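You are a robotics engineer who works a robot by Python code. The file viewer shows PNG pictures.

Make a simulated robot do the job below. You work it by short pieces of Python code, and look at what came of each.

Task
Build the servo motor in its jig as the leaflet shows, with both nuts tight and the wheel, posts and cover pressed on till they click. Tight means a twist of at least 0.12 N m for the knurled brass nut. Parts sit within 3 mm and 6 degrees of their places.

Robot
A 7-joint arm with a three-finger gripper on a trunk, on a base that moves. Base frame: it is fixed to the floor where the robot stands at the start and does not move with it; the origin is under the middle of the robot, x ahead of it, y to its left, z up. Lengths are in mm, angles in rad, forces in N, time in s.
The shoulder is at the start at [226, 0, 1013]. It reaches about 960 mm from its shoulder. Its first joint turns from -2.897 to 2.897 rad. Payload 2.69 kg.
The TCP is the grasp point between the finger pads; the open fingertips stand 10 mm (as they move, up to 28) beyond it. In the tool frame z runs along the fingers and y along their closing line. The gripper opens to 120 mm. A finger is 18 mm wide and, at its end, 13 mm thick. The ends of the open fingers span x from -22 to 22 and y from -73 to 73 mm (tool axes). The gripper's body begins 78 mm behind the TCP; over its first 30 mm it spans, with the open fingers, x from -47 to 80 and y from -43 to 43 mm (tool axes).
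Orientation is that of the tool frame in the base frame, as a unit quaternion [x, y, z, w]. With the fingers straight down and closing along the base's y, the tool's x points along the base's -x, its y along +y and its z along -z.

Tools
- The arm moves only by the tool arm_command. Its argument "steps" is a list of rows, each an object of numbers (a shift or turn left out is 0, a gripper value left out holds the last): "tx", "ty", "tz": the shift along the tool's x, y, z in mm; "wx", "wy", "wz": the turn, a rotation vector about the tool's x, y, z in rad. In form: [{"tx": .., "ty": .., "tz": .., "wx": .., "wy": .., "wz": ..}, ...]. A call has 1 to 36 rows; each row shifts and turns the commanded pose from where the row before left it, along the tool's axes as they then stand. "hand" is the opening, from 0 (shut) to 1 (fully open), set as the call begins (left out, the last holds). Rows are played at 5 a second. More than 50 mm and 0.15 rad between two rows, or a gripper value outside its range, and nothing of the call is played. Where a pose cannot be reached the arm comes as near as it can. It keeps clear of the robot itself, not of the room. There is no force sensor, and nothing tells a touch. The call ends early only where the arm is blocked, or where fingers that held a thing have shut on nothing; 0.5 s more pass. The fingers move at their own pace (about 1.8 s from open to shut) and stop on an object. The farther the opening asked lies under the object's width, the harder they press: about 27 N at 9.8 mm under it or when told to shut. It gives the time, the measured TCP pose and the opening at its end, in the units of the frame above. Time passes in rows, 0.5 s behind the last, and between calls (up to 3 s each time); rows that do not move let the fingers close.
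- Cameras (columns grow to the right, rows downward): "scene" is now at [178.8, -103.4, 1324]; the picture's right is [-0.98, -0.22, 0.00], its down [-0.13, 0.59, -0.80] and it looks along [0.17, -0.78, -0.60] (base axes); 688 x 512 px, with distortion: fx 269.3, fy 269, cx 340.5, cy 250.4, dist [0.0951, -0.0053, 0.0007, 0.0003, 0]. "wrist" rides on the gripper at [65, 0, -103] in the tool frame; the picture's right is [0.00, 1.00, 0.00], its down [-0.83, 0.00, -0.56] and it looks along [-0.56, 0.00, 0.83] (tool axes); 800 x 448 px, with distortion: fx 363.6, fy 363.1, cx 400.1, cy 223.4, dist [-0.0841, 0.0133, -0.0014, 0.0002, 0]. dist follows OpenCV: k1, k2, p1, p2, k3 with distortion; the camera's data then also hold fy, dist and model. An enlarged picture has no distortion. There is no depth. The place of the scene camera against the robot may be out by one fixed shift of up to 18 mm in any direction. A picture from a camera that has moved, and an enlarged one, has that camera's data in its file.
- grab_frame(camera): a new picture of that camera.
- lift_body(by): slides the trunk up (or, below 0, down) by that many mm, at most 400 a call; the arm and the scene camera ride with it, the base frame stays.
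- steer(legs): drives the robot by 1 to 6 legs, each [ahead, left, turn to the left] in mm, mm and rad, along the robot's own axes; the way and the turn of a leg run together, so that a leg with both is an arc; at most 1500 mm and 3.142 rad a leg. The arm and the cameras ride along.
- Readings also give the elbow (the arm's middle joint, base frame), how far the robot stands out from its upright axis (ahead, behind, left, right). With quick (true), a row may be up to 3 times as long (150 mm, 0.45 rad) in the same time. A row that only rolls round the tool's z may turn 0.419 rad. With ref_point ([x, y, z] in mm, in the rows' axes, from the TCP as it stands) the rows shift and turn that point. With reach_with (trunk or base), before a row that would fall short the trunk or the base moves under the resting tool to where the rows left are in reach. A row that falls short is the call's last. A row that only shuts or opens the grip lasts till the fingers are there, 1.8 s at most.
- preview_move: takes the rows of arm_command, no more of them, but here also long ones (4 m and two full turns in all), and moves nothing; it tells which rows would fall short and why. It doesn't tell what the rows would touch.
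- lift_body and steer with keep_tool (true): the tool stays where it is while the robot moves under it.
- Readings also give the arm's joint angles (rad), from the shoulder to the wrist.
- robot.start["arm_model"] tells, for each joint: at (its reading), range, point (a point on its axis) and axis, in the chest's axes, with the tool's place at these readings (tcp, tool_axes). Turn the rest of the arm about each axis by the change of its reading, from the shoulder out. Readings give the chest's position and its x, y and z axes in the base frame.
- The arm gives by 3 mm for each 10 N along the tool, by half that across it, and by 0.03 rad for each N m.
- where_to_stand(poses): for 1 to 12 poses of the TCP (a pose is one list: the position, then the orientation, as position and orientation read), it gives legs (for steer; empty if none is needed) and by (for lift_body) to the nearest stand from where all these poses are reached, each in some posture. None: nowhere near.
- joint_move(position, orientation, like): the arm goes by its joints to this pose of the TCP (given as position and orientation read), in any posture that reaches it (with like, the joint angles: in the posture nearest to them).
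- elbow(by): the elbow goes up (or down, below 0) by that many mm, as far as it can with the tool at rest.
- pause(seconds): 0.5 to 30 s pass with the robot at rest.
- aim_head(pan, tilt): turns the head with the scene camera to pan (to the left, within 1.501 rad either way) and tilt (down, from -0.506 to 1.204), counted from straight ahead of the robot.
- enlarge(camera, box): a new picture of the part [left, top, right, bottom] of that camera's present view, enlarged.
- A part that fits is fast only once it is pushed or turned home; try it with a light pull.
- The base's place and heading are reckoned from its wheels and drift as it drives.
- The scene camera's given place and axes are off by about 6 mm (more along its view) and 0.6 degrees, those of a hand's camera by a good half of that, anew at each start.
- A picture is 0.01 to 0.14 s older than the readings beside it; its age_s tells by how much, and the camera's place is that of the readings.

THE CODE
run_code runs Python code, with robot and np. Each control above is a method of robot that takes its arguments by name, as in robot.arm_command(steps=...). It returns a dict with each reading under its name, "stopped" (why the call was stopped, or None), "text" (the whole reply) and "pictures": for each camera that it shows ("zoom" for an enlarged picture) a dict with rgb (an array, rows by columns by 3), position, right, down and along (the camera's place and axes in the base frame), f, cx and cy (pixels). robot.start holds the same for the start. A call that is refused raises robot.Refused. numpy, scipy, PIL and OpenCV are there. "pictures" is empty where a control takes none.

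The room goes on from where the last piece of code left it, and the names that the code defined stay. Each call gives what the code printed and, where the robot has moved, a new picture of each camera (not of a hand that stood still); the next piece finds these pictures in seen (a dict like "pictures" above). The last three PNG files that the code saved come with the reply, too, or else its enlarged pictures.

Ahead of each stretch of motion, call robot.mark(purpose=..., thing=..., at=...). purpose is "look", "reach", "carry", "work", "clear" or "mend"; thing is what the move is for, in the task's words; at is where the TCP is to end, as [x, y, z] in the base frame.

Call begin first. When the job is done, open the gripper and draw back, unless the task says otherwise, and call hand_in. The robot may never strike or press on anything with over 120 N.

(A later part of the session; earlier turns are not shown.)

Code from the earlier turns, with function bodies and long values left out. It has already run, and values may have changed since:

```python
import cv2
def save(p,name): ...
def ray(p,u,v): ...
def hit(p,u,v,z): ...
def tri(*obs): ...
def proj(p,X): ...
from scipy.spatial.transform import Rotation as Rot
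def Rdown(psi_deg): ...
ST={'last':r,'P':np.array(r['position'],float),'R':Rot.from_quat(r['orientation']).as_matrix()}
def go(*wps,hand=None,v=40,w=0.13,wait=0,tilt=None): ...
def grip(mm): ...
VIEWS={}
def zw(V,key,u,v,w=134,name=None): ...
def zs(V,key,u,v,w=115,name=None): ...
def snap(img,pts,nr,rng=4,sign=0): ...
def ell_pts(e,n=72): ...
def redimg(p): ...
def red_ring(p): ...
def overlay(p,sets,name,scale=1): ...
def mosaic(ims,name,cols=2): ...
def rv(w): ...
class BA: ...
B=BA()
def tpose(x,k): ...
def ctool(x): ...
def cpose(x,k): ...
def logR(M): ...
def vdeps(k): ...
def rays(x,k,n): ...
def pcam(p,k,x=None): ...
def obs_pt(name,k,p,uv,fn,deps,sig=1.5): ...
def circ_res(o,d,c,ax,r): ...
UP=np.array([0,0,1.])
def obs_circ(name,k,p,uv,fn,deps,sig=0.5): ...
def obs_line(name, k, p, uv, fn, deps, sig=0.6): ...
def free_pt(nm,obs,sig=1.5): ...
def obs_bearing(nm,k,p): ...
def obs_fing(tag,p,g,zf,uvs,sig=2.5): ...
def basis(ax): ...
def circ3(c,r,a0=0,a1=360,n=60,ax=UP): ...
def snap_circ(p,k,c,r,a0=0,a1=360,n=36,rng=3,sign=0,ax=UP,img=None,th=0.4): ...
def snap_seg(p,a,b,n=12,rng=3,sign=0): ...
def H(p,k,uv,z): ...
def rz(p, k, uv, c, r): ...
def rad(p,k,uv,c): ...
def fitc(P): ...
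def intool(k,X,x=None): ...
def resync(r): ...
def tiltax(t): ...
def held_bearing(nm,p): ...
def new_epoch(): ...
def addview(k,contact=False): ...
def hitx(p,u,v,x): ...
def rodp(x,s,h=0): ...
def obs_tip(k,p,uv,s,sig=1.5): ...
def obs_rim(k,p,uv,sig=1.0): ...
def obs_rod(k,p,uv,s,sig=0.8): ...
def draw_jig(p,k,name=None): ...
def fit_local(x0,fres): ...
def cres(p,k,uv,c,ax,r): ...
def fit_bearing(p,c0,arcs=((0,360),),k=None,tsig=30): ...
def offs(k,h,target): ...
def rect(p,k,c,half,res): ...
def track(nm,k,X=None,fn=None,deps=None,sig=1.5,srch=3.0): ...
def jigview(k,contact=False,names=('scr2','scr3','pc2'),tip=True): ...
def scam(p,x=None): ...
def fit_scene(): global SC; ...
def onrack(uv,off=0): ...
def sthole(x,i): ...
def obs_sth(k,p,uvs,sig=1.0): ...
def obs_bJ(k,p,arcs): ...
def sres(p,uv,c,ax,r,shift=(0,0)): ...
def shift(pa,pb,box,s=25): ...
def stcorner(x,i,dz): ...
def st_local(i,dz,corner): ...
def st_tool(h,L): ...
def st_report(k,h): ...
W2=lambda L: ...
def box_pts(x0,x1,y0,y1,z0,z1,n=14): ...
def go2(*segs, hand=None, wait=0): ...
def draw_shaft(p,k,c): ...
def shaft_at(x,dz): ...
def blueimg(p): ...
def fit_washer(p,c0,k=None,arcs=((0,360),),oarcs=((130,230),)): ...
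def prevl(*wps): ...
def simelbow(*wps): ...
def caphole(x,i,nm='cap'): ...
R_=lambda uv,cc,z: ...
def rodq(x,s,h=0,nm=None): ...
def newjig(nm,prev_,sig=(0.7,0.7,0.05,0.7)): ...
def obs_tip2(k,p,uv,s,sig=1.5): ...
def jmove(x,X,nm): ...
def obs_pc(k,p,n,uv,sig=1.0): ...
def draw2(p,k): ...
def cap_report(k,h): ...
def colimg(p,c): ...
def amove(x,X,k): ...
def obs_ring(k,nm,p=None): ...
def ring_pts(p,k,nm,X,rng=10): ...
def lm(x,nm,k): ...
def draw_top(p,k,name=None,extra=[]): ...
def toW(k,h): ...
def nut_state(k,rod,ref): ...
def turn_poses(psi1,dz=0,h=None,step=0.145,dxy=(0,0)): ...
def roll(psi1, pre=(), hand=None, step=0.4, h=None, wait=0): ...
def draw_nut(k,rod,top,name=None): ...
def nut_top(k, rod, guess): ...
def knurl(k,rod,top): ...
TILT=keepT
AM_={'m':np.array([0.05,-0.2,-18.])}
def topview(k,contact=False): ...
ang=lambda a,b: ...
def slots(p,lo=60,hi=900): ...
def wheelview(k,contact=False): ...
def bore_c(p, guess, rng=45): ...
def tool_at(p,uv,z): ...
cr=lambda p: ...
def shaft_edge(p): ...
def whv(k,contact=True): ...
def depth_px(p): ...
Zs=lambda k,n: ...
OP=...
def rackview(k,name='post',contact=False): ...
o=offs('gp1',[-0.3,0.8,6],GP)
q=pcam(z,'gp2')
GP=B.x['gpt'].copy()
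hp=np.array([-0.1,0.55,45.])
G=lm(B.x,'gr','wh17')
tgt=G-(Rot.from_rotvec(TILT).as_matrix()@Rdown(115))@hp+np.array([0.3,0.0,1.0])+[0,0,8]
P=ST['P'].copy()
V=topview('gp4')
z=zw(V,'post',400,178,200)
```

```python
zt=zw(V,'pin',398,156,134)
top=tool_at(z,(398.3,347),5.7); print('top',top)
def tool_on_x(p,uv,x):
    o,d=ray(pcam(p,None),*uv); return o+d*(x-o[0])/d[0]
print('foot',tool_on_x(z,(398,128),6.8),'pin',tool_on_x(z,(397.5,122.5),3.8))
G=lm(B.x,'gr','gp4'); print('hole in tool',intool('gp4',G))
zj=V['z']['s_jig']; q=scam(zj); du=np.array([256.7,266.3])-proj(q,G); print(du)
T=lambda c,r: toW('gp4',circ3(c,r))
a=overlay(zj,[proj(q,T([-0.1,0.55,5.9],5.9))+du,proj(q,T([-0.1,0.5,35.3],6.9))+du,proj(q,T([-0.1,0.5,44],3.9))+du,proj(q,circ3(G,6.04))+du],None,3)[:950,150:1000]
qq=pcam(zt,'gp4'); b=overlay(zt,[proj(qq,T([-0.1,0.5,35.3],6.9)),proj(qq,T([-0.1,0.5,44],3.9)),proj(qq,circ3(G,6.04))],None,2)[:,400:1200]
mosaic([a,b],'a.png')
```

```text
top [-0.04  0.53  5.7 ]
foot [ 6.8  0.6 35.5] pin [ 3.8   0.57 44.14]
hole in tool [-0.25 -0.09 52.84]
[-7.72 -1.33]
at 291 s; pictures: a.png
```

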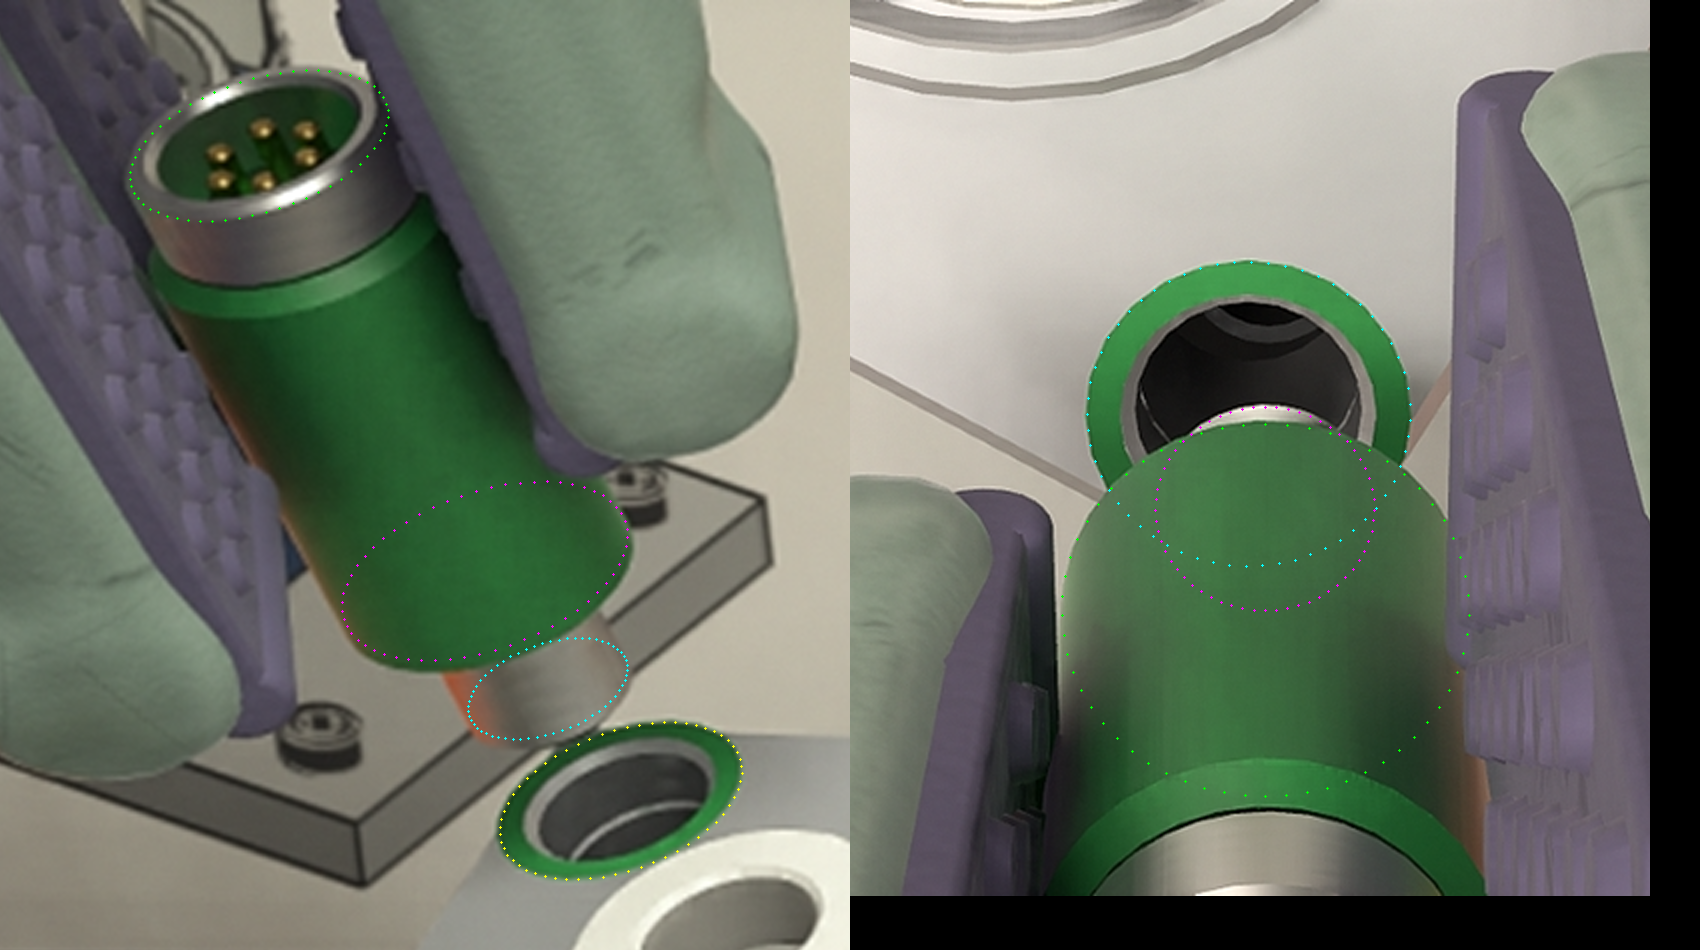

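```python
hp=np.array([0,0.55,44.8]); o=offs('gp4',hp,G); print(o)
P=ST['P']+np.array([o[0]*0.8,o[1]*0.8,-14.5])
r=go([P[0],P[1],P[2]+8.5,115],[*P,115],v=3)
def pv(k,ref,contact=True,sc=(190,265),box=(450,170,590,310)):
    V=topview(k,contact); z=zw(V,'post',400,178,200); zj=zs(V,'jig',*sc,70)
    print(k,'p',B.x['p_'+k],'a',B.x['a_'+k],'post px',shift(Zs(ref,'post'),z,(350,280,440,405)),'cap px',shift(Zs(ref,'s_jig'),zj,box),'TCP z',tpose(B.x,k)[0][2].round(2)); mosaic([z,zj],'a.png'); return V,z,zj
V,z,zj=pv('gp5','gp4',False)
```

```text
[-0.5  -0.49 -8.04]
t 292.8 cmd [ 647.39 -693.84 1031.62] 115.0 | meas-cmd [ 0.01 -0.16  0.98] mrad [1.47 1.45 2.84] | grip 13.2 stopped None
   q [-1.609, 1.895, 1.127, 1.84, 1.115, 1.881, 2.271] elbow [758.9, -371.9, 1142.9] chest [430.2, -238.3, 1013.9]
    ["joints allow a turn about the tool's z of: [0.698, -0.349]"]
og out of view
gr hidden
gp5 p [ 0.09 -0.03 -0.34  1.3   0.43  2.58] a [  0.22  -0.53 -48.5 ] post px (array([0, 1]), 0.98) cap px (array([0, 0]), 1.0) TCP z 1031.28
at 293 s; pictures: scene, wrist, a.png
```

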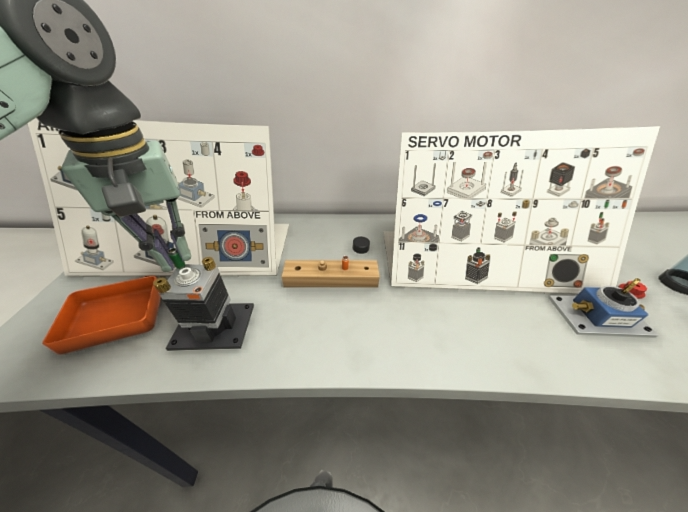

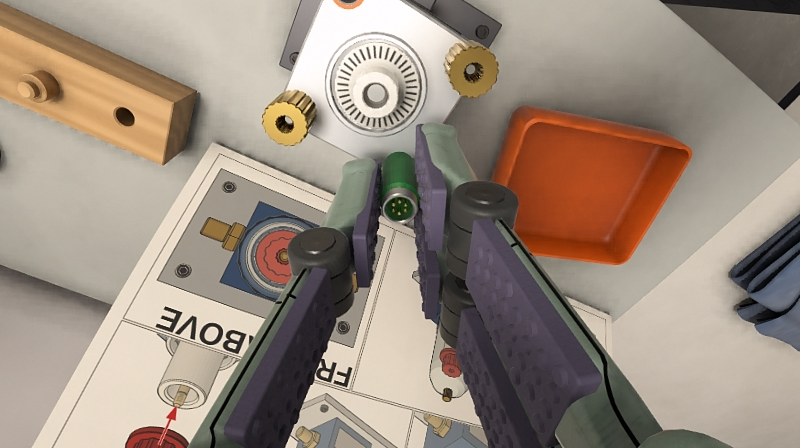

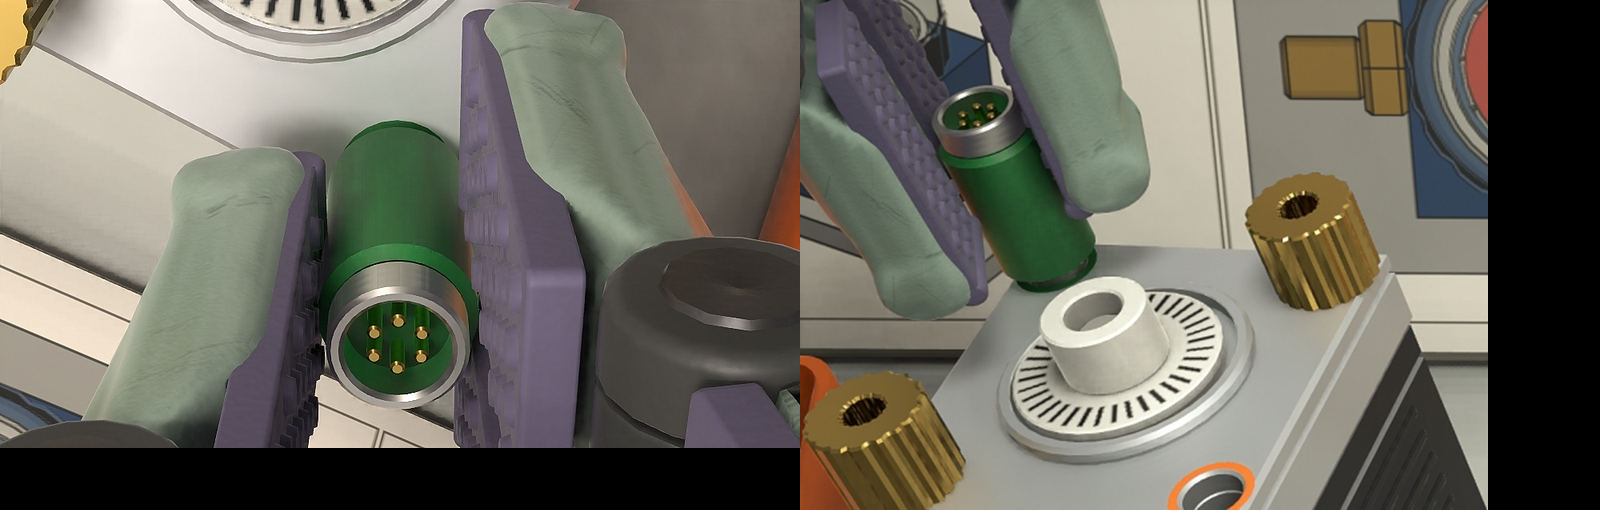

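```python
def scene_z(k,ref,box,uv0,xy,du):
    s,c=shift(Zs(ref,'s_jig'),Zs(k,'s_jig'),box,s=130); uv=np.array(uv0)+s-du; o,d=ray(scam(Zs(ref,'s_jig')),*uv)
    t=((np.array(xy[:2])-o[:2])@d[:2])/(d[:2]@d[:2]); X=o+t*d; return X,c
uv0=proj(scam(Zs('gp4','s_jig')),toW('gp4',[-0.04,0.53,5.7]))+du; bx=(100,25,168,72)
print(scene_z('gp4','gp4',bx,uv0,G,du),scene_z('gp5','gp4',bx,uv0,G,du))
P=ST['P'].copy(); robot.mark(purpose="work", thing="green post", at=[float(P[0]),float(P[1]),1024])
r=go([P[0],P[1],1024.6,115],v=1.6)
V,z,zj=pv('gp6','gp4'); print(scene_z('gp6','gp4',bx,uv0,G,du))
```

```text
(array([ 648.42, -693.04, 1039.3 ]), 1.0) (array([ 647.84, -693.46, 1026.17]), 0.97)
t 294.2 cmd [ 647.39 -693.84 1024.6 ] 115.0 | meas-cmd [1.01 0.44 5.2 ] mrad [ 0.4  -0.24  5.61] | grip 13.2 stopped None
   q [-1.609, 1.89, 1.131, 1.847, 1.122, 1.878, 2.267] elbow [761.7, -373.2, 1137.7] chest [429.1, -236.4, 1012.5]
    ["joints allow a turn about the tool's z of: [0.698, -0.349]"]
og out of view
gr hidden
gp6 p [ 0.55  0.59  5.13  0.47 -1.42  5.08] a [  0.22  -0.53 -48.5 ] post px (array([ 0, -1]), 0.98) cap px (array([2, 0]), 0.98) TCP z 1029.73
(array([ 647.68, -693.58, 1022.74]), 0.96)
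at 294 s; pictures: scene, wrist, a.png
```

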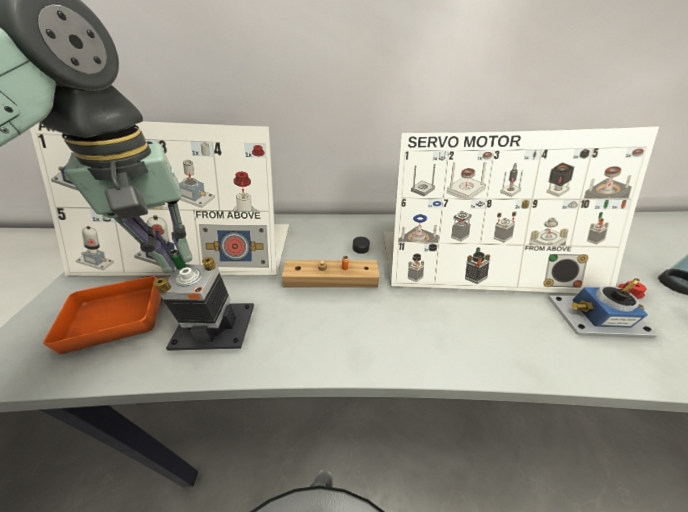

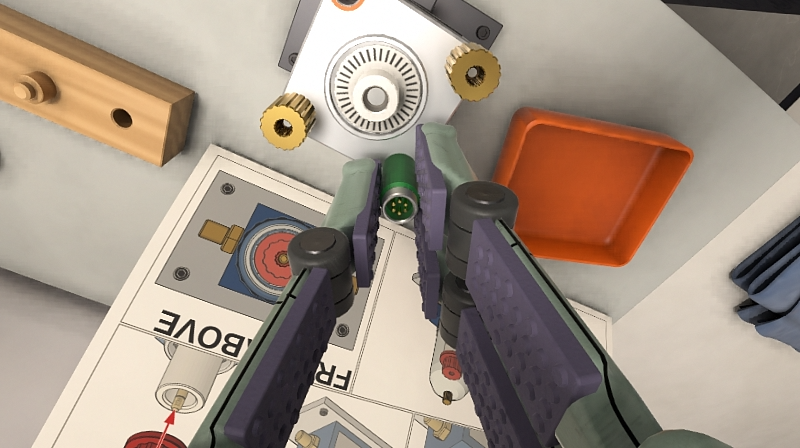

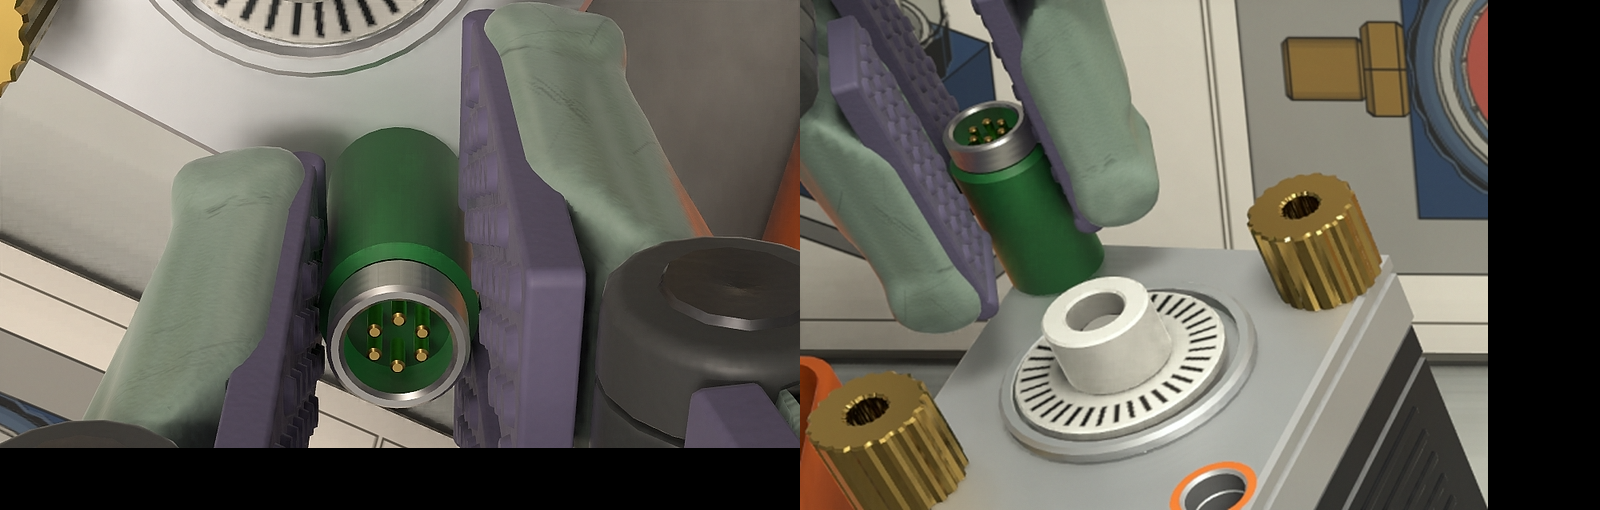

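```python
k='gp6'; ims=[]
for nm in ('rodN','rodF','og','sh2'):
    u,v=proj(pcam(V['w'],k),lm(B.x,nm,k)); p=zw(V,nm,u,v,134); ims.append(draw_top(p,k))
zc=zs(V,'foot',181,265,40); 
mosaic(ims,'a.png'); save(zc,'b.png'); print(lm(B.x,'rodN',k),lm(B.x,'rodF',k))
```

```text
[ 652.44 -648.02 1001.96] [ 603.15 -689.45 1001.96]
at 294 s; pictures: a.png, b.png
```

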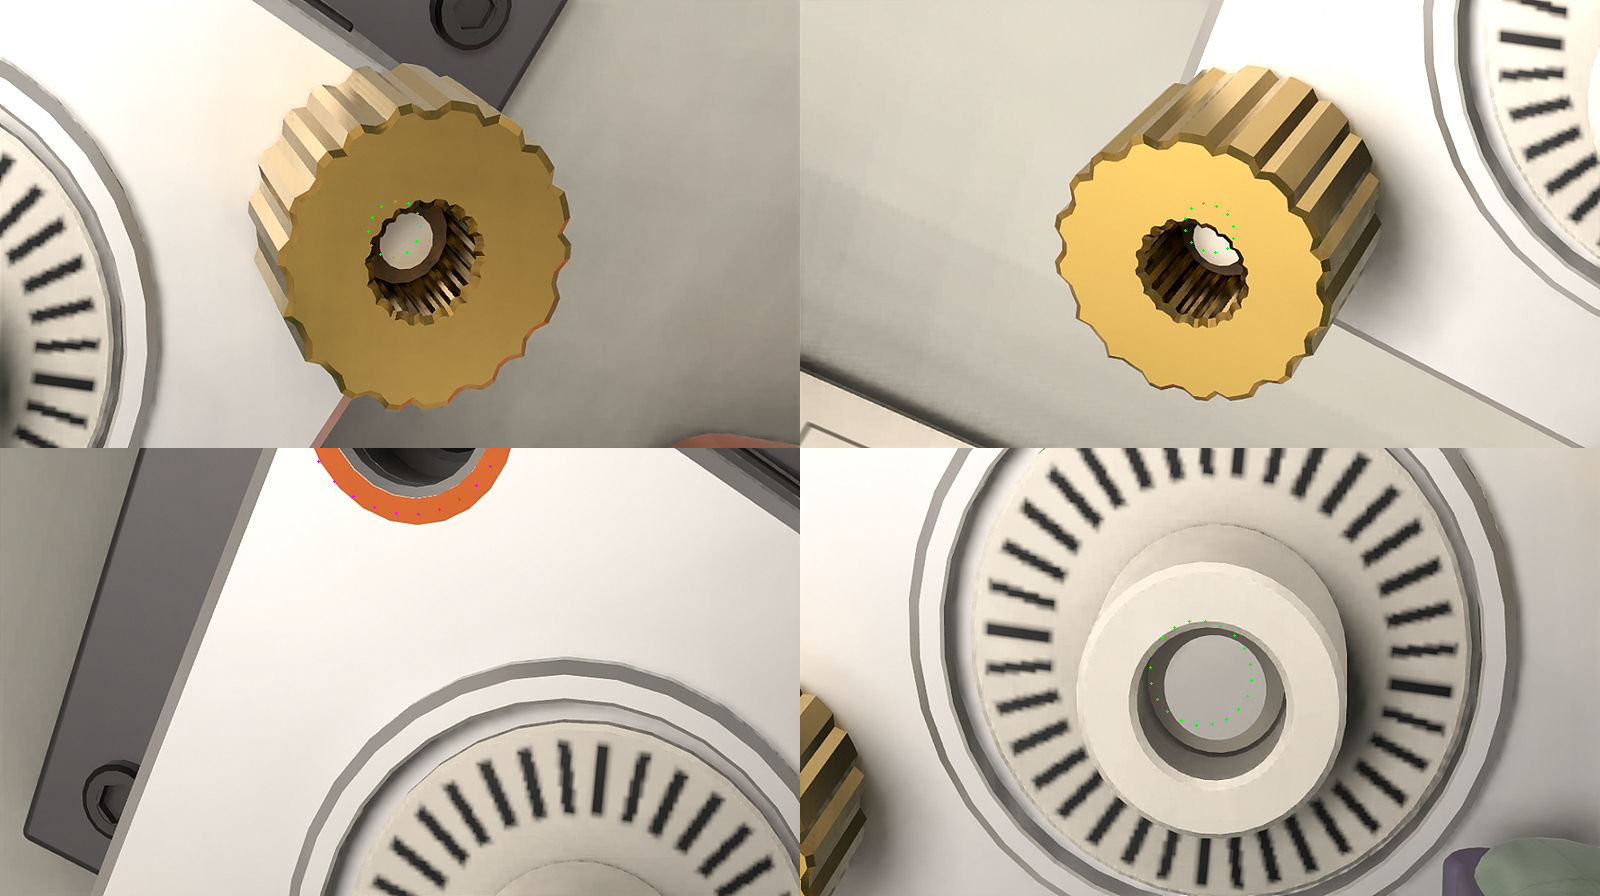

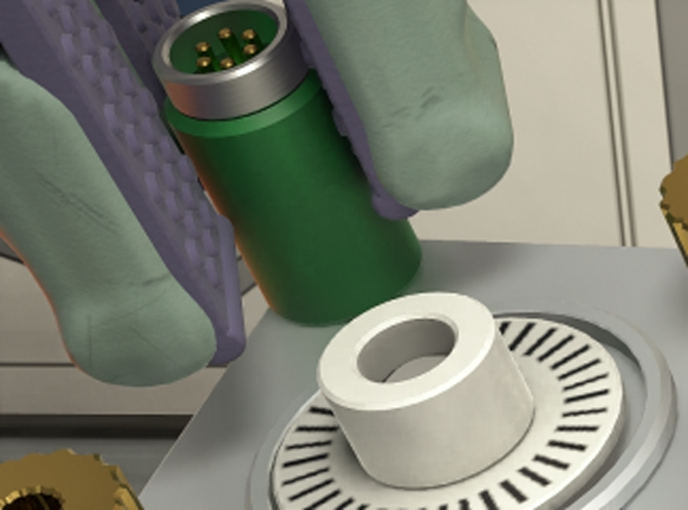

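```python
def tip_obs(k,nm,uv,sig=1.5): obs_pt(nm+'t@'+k,k,VIEWS[k]['z'][nm],uv,lambda x:lm(x,nm,k),['a_'+k],sig)
tip_obs(k,'rodN',(406,241)); tip_obs(k,'rodF',(418,240),2.5)
p=V['z']['og']; obs_circ('ogc@'+k,k,p,np.array([(330,22),(355,53),(385,70),(418,76),(452,68),(482,48),(505,16)]),lambda x:(lm(x,'og','gp6'),UP,6.04),['a_'+k],1.5)
B.add('inhole@'+k,['p_'+k,'a_'+k],lambda x:(intool('gp6',lm(x,'gr','gp6'),x)[:2]-np.array([0.05,0.57]))/0.15)
B.solve(['p_'+k,'a_'+k]); B.show('p_'+k,'a_'+k); print(intool(k,lm(B.x,'gr',k)))
for n in B.obs:
    if n.endswith('@'+k): print(n,np.round(np.ravel(B.obs[n][1](B.x)),1))
# rack top height from its hole, seen now that the post is out
zr=zs(V,'rack',360,268,60); save(zr,'a.png')
c1=tri((pcam(Zs('gp1','post'),'gp1'),123,154),(pcam(Zs('gp3','post'),'gp3'),76,266),(pcam(Zs('n7','posts'),'n7'),0,0))
print(c1)
```

```text
p_gp6 [ 0.09  0.67  4.34  0.21 -1.29  5.09] +- [0.33 0.33 0.24 1.36 1.38 1.39]
a_gp6 [  0.45  -0.58 -49.14] +- [0.33 0.33 1.98]
[-0.52  0.57 36.82]
rodNt@gp6 [-0. -1.]
rodFt@gp6 [-0.6 -0.6]
ogc@gp6 [-1.3  0.6  0.6  0.4 -0.4 -0.5 -0.4]
inhole@gp6 [-3.8 -0. ]
(array([ 311.78, -761.23,  917.88]), [21.51716799374427, 18.38334237071444, 39.86166850476872])
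at 294 s; pictures: a.png
```

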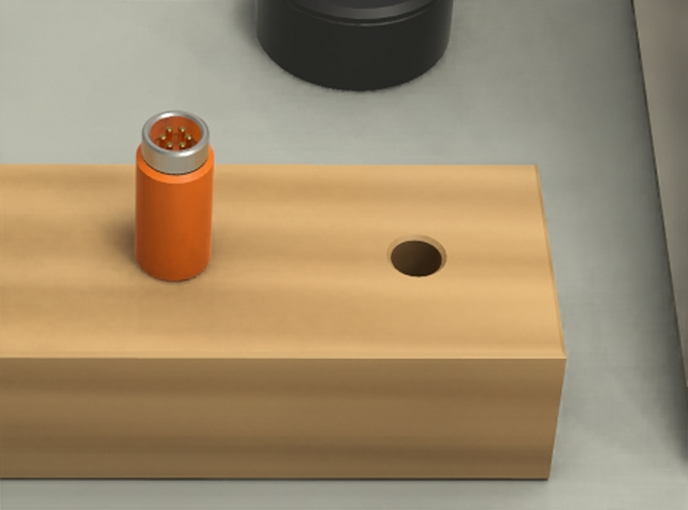

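```python
pa=Zs('wh20','s_posts'); pb=zr
s,c=shift(pa,pb,(185,178,260,235),s=100); print(s,c)
def ray_z(p,uv,xy):
    o,d=ray(scam(p),*uv); t=((np.array(xy[:2])-o[:2])@d[:2])/(d[:2]@d[:2]); return o+t*d
Oa=ray_z(pa,(222,199),OP); Ob=ray_z(pb,np.array([222,199])+s,OP)
hole=hit(scam(pb),417,256,897.3); 
mosaic([cv2.resize(pa['rgb'][170:250,430:520],None,fx=8,fy=8,interpolation=cv2.INTER_CUBIC),cv2.resize(pb['rgb'][220:300,370:460],None,fx=8,fy=8,interpolation=cv2.INTER_CUBIC),cv2.resize(Zs('gp6','s_jig')['rgb'][90:170,140:230],None,fx=8,fy=8,interpolation=cv2.INTER_CUBIC),cv2.resize(Zs('gp4','s_jig')['rgb'][230:310,210:300],None,fx=8,fy=8,interpolation=cv2.INTER_CUBIC)],'a.png')
print(Oa,Ob,hole,ray_z(pa,(475,201),hole)+Ob-Oa)
```

```text
[-47 -69] 0.99
[ 383.63 -773.91  928.93] [ 383.71 -773.91  928.89] [ 338.44 -772.19  897.3 ] [ 338.74 -772.24  928.56]
at 294 s; pictures: a.png
```

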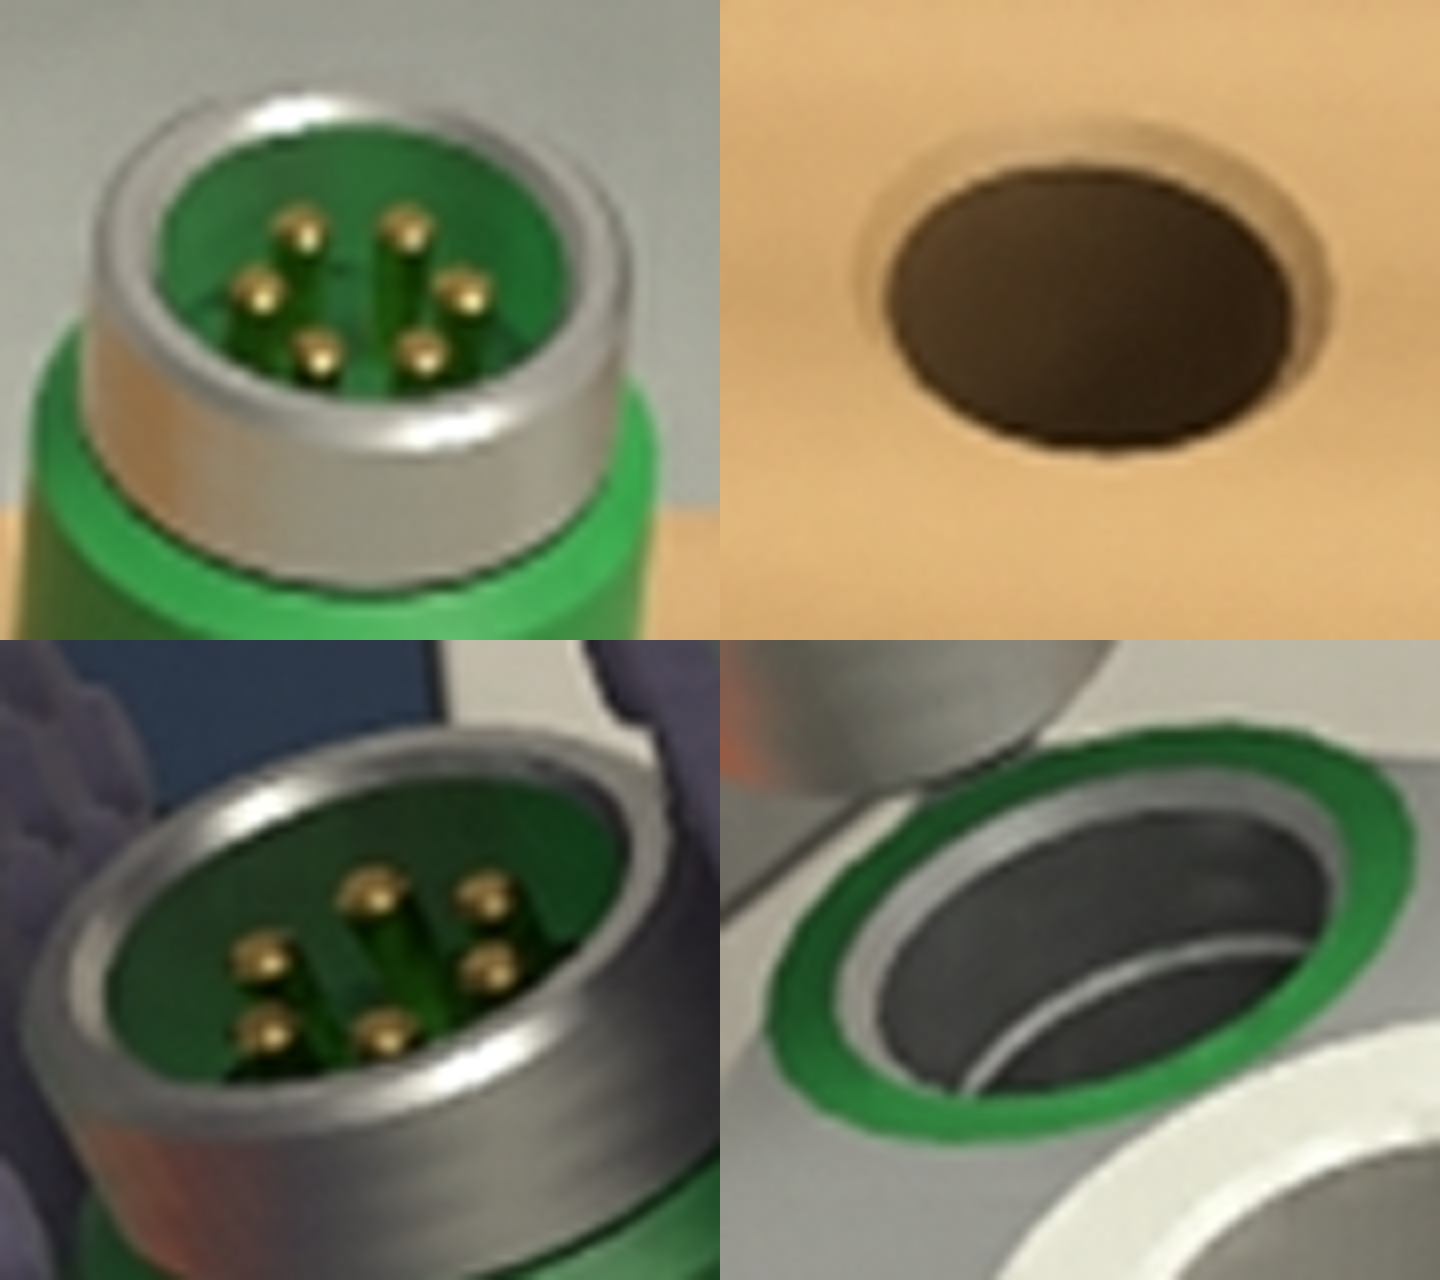

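```python
hole=hit(scam(pb),416.3,255.4,897.3); print('on rack',ray_z(pa,(475,202.3),hole)+Ob-Oa-hole)
pj=Zs('gp6','s_jig'); h=hit(scam(pj),257.8,266.3,992.1); print('on cap',ray_z(pj,(184.3,124.8),h)-h)
```

```text
on rack [ 0.14 -0.02 30.82]
on cap [-0.07 -0.05 30.98]
at 294 s; pictures: none, as the robot has not moved
```

```python
r=go([P[0],P[1],1021.6,115],v=1.6,hand=1/120)
V,z,zj=pv('gp7','gp6')
def sub_shift(pa,pb,box,s=25):
    x0,y0,x1,y1=box; A=pa['rgb'][y0:y1,x0:x1]; Y0=max(0,y0-s); X0=max(0,x0-s); M=cv2.matchTemplate(pb['rgb'][Y0:y1+s,X0:x1+s],A,cv2.TM_CCOEFF_NORMED); _,mx,_,(i,j)=cv2.minMaxLoc(M)
    f=lambda a,b,c:0.5*(a-c)/(a-2*b+c)
    return np.array([i+f(*M[j,i-1:i+2])+X0-x0,j+f(*M[j-1:j+2,i])+Y0-y0])
def gh(k):
    p0=Zs('gp6','s_jig'); p=Zs(k,'s_jig'); c=sub_shift(p0,p,(450,170,590,310)); t=sub_shift(p0,p,(150,105,220,150))
    h=hit(scam(p0),*(np.array([257.8,266.3])+c),992.1); print(k,'cap',c,'top',t,'height',ray_z(p0,np.array([184.3,124.8])+t,h)-h)
gh('gp7')
```

```text
t 295.1 cmd [ 647.39 -693.84 1021.6 ] 115.0 | meas-cmd [0.91 0.34 8.  ] mrad [-4.51 -4.22  7.31] | grip 12.7 stopped None
   q [-1.611, 1.89, 1.129, 1.85, 1.126, 1.874, 2.264] elbow [761.7, -373.2, 1137.7] chest [429.0, -236.1, 1012.5]
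    ["joints allow a turn about the tool's z of: [0.698, -0.524]"]
og out of view
gr hidden
gp7 p [-0.2   0.55  7.61 -4.61 -4.03  6.94] a [  0.22  -0.53 -48.5 ] post px (array([0, 1]), 0.98) cap px (array([0, 0]), 0.99) TCP z 1029.21
gp7 cap [ 0.14 -0.19] top [0.29 0.03] height [-0.07 -0.05 30.94]
at 295 s; pictures: scene, wrist, a.png
```

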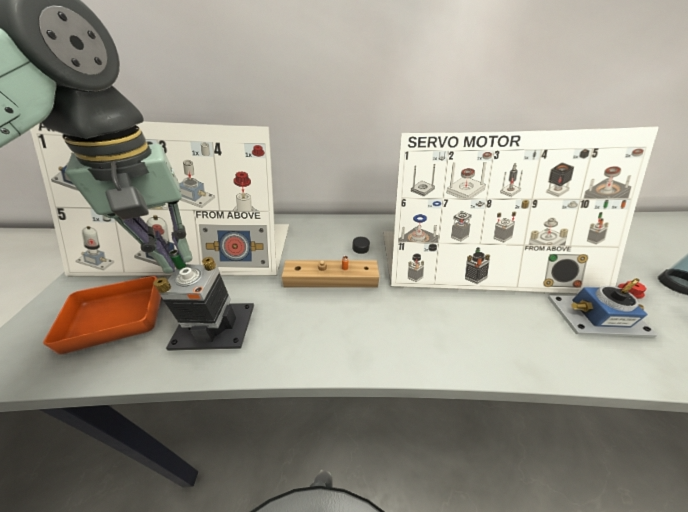

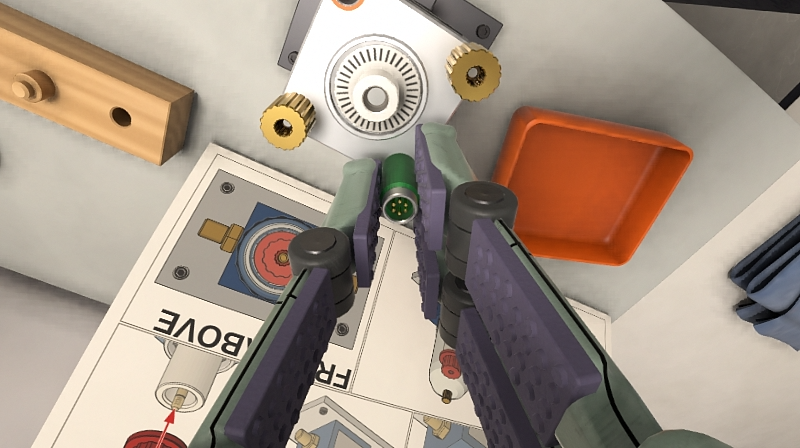

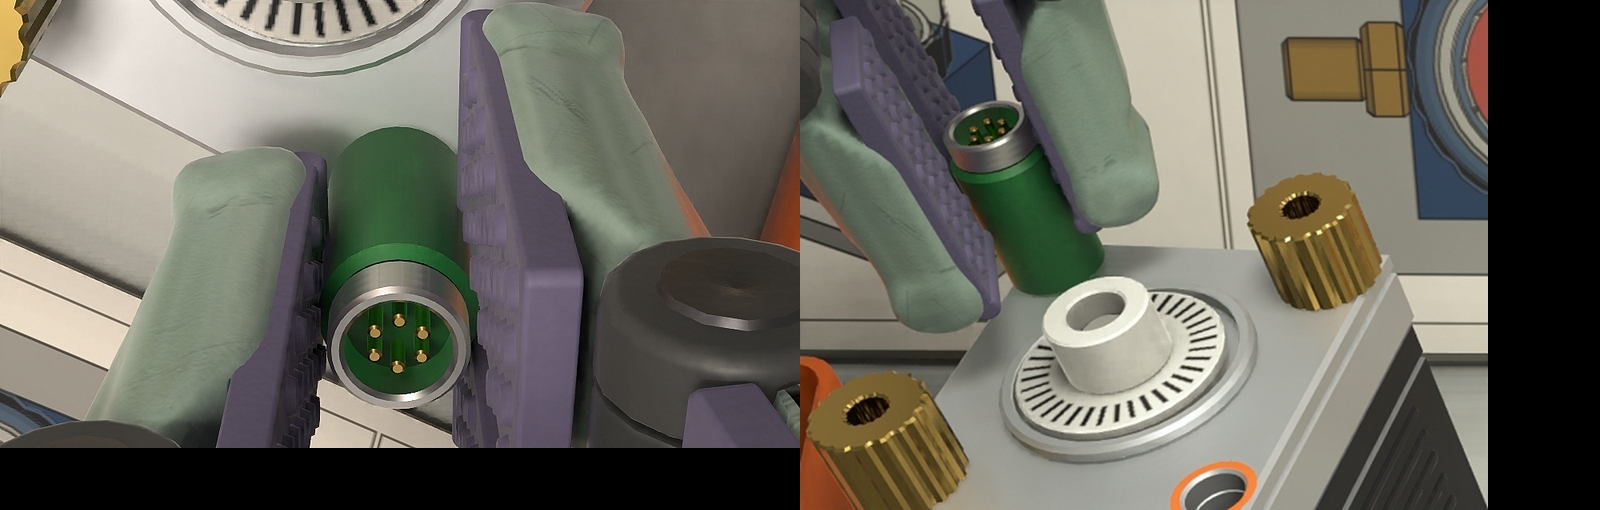

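```python
robot.mark(purpose="work", thing="green post", at=[float(P[0]),float(P[1]),1030.6])
r=go([P[0],P[1],1030.6,115],v=2.2)
V,z,zj=pv('gp8','gp6'); gh('gp8')
```

```text
t 296.2 cmd [ 647.39 -693.84 1030.6 ] 115.0 | meas-cmd [-0.19  0.54 -2.3 ] mrad [ 2.09 -1.31  7.29] | grip 12.4 stopped None
   q [-1.609, 1.89, 1.131, 1.845, 1.122, 1.88, 2.267] elbow [765.2, -375.8, 1140.5] chest [429.3, -236.9, 1012.0]
    ["joints allow a turn about the tool's z of: [0.698, -0.349]"]
og out of view
gr hidden
gp8 p [-0.36 -0.07 -2.36  1.91 -0.65  6.06] a [  0.22  -0.53 -48.5 ] post px (array([ 2, -2]), 0.97) cap px (array([-2, -2]), 0.99) TCP z 1028.24
gp8 cap [-1.79 -1.92] top [-2.66 -2.09] height [ 0.01  0.01 31.07]
at 296 s; pictures: scene, wrist, a.png
```

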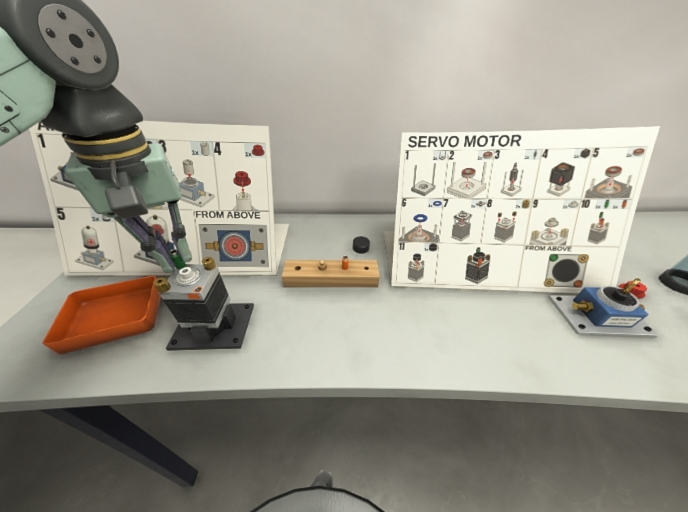

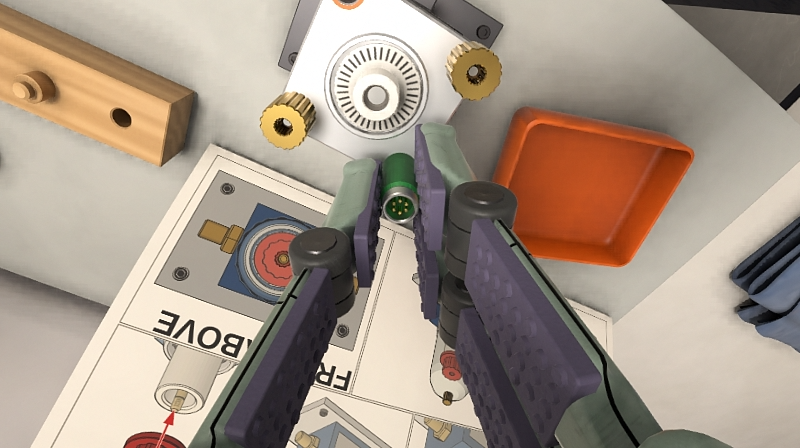

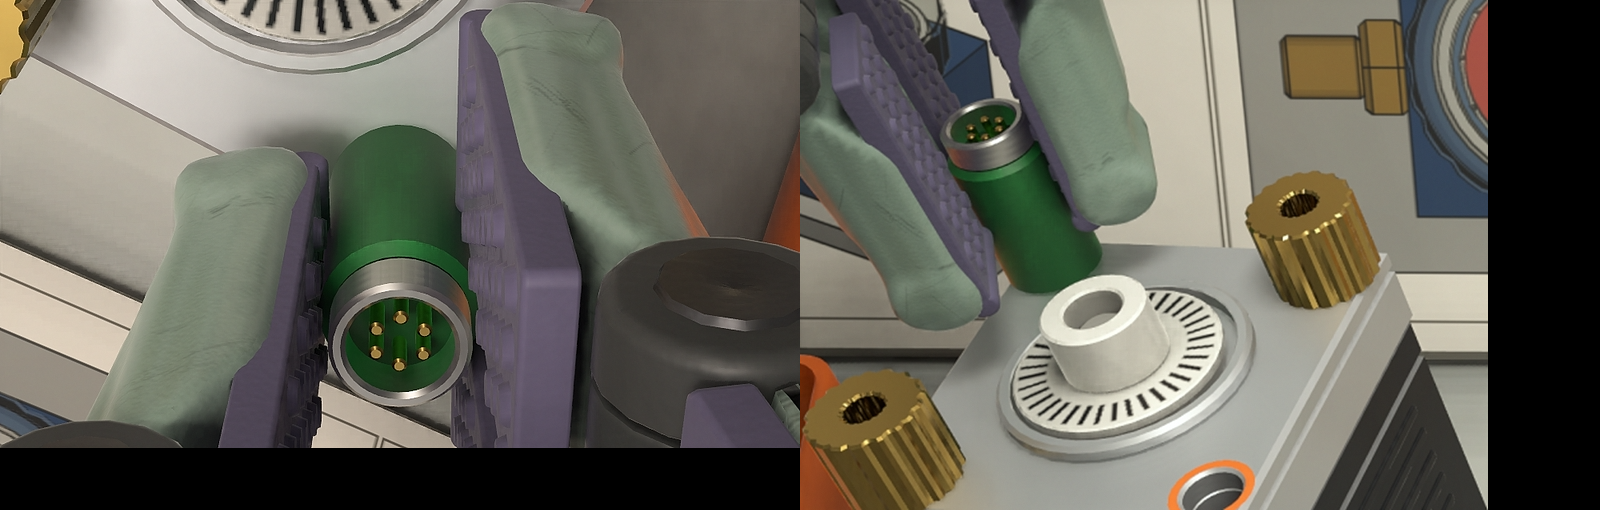

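```python
robot.mark(purpose="clear", thing="green post", at=[float(P[0]),float(P[1]),1060])
r=grip(24)
V,z,zj=pv('gp9','gp6',False); gh('gp9')
OP=np.array([383.9,-774.0,927.5])
tgt=OP-Rdown(148)@np.array([-0.2,0.6,0])+np.array([0.0,0.5,0]); print(tgt)
robot.mark(purpose="reach", thing="orange post", at=[float(tgt[0]),float(tgt[1]),933])
wps=[[P[0],P[1],1056,115],[P[0]-12,P[1]-4,1069,117],[560,-722,1058,128],[410,-766,1000,145],[tgt[0]+1,tgt[1],978,148],[tgt[0],tgt[1],962,148]]
r=go2((wps[:1],12),(wps[1:],40,0.14))
V,z=rackview('op1')
q=pcam(z,'op1'); overlay(z,[proj(q,circ3(OP,5.3)),proj(q,circ3(OP-[0,0,29.6],6.9))],'b.png',2)
u,v=proj(pcam(V['w'],'op1'),[339,-874,875]); z3=zw(V,'cover',u,v,180,'c.png')
```

```text
t 296.8 cmd [ 647.39 -693.84 1030.6 ] 115.0 | meas-cmd [ 0.71 -1.26 -0.4 ] mrad [ 2.09 -1.31  7.29] | grip 23.5 stopped None
   q [-1.607, 1.892, 1.129, 1.843, 1.121, 1.881, 2.267] elbow [760.3, -374.9, 1141.0] chest [430.7, -235.8, 1012.4]
    ["joints allow a turn about the tool's z of: [0.698, -0.349]"]
og out of view
gr hidden
gp9 p [ 0.26 -0.44 -1.02  1.85 -1.16  5.92] a [  0.22  -0.53 -48.5 ] post px (array([  4, -12]), 0.93) cap px (array([-2,  0]), 0.99) TCP z 1029.58
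gp9 cap [-1.98  0.12] top [-2.78  0.04] height [-0.   -0.   31.04]
[ 383.41 -773.9   927.5 ]
t 299.9 cmd [ 383.41 -773.9   962.  ] 148.0 | meas-cmd [ 0.19  0.8  -1.9 ] mrad [ 4.29 -6.03 -0.85] | grip 23.5 stopped None
   q [-0.991, 1.95, 1.347, 1.902, 1.138, 1.648, 1.107] elbow [672.2, -560.6, 1150.3] chest [430.6, -235.6, 1012.7]
    ["joints allow a turn about the tool's z of: [1.92, -4.189]"]
op1 [-0.12  0.22 -1.88  2.88 -5.38 -0.63]
at 300 s; pictures: scene, wrist, a.png, b.png, c.png
```

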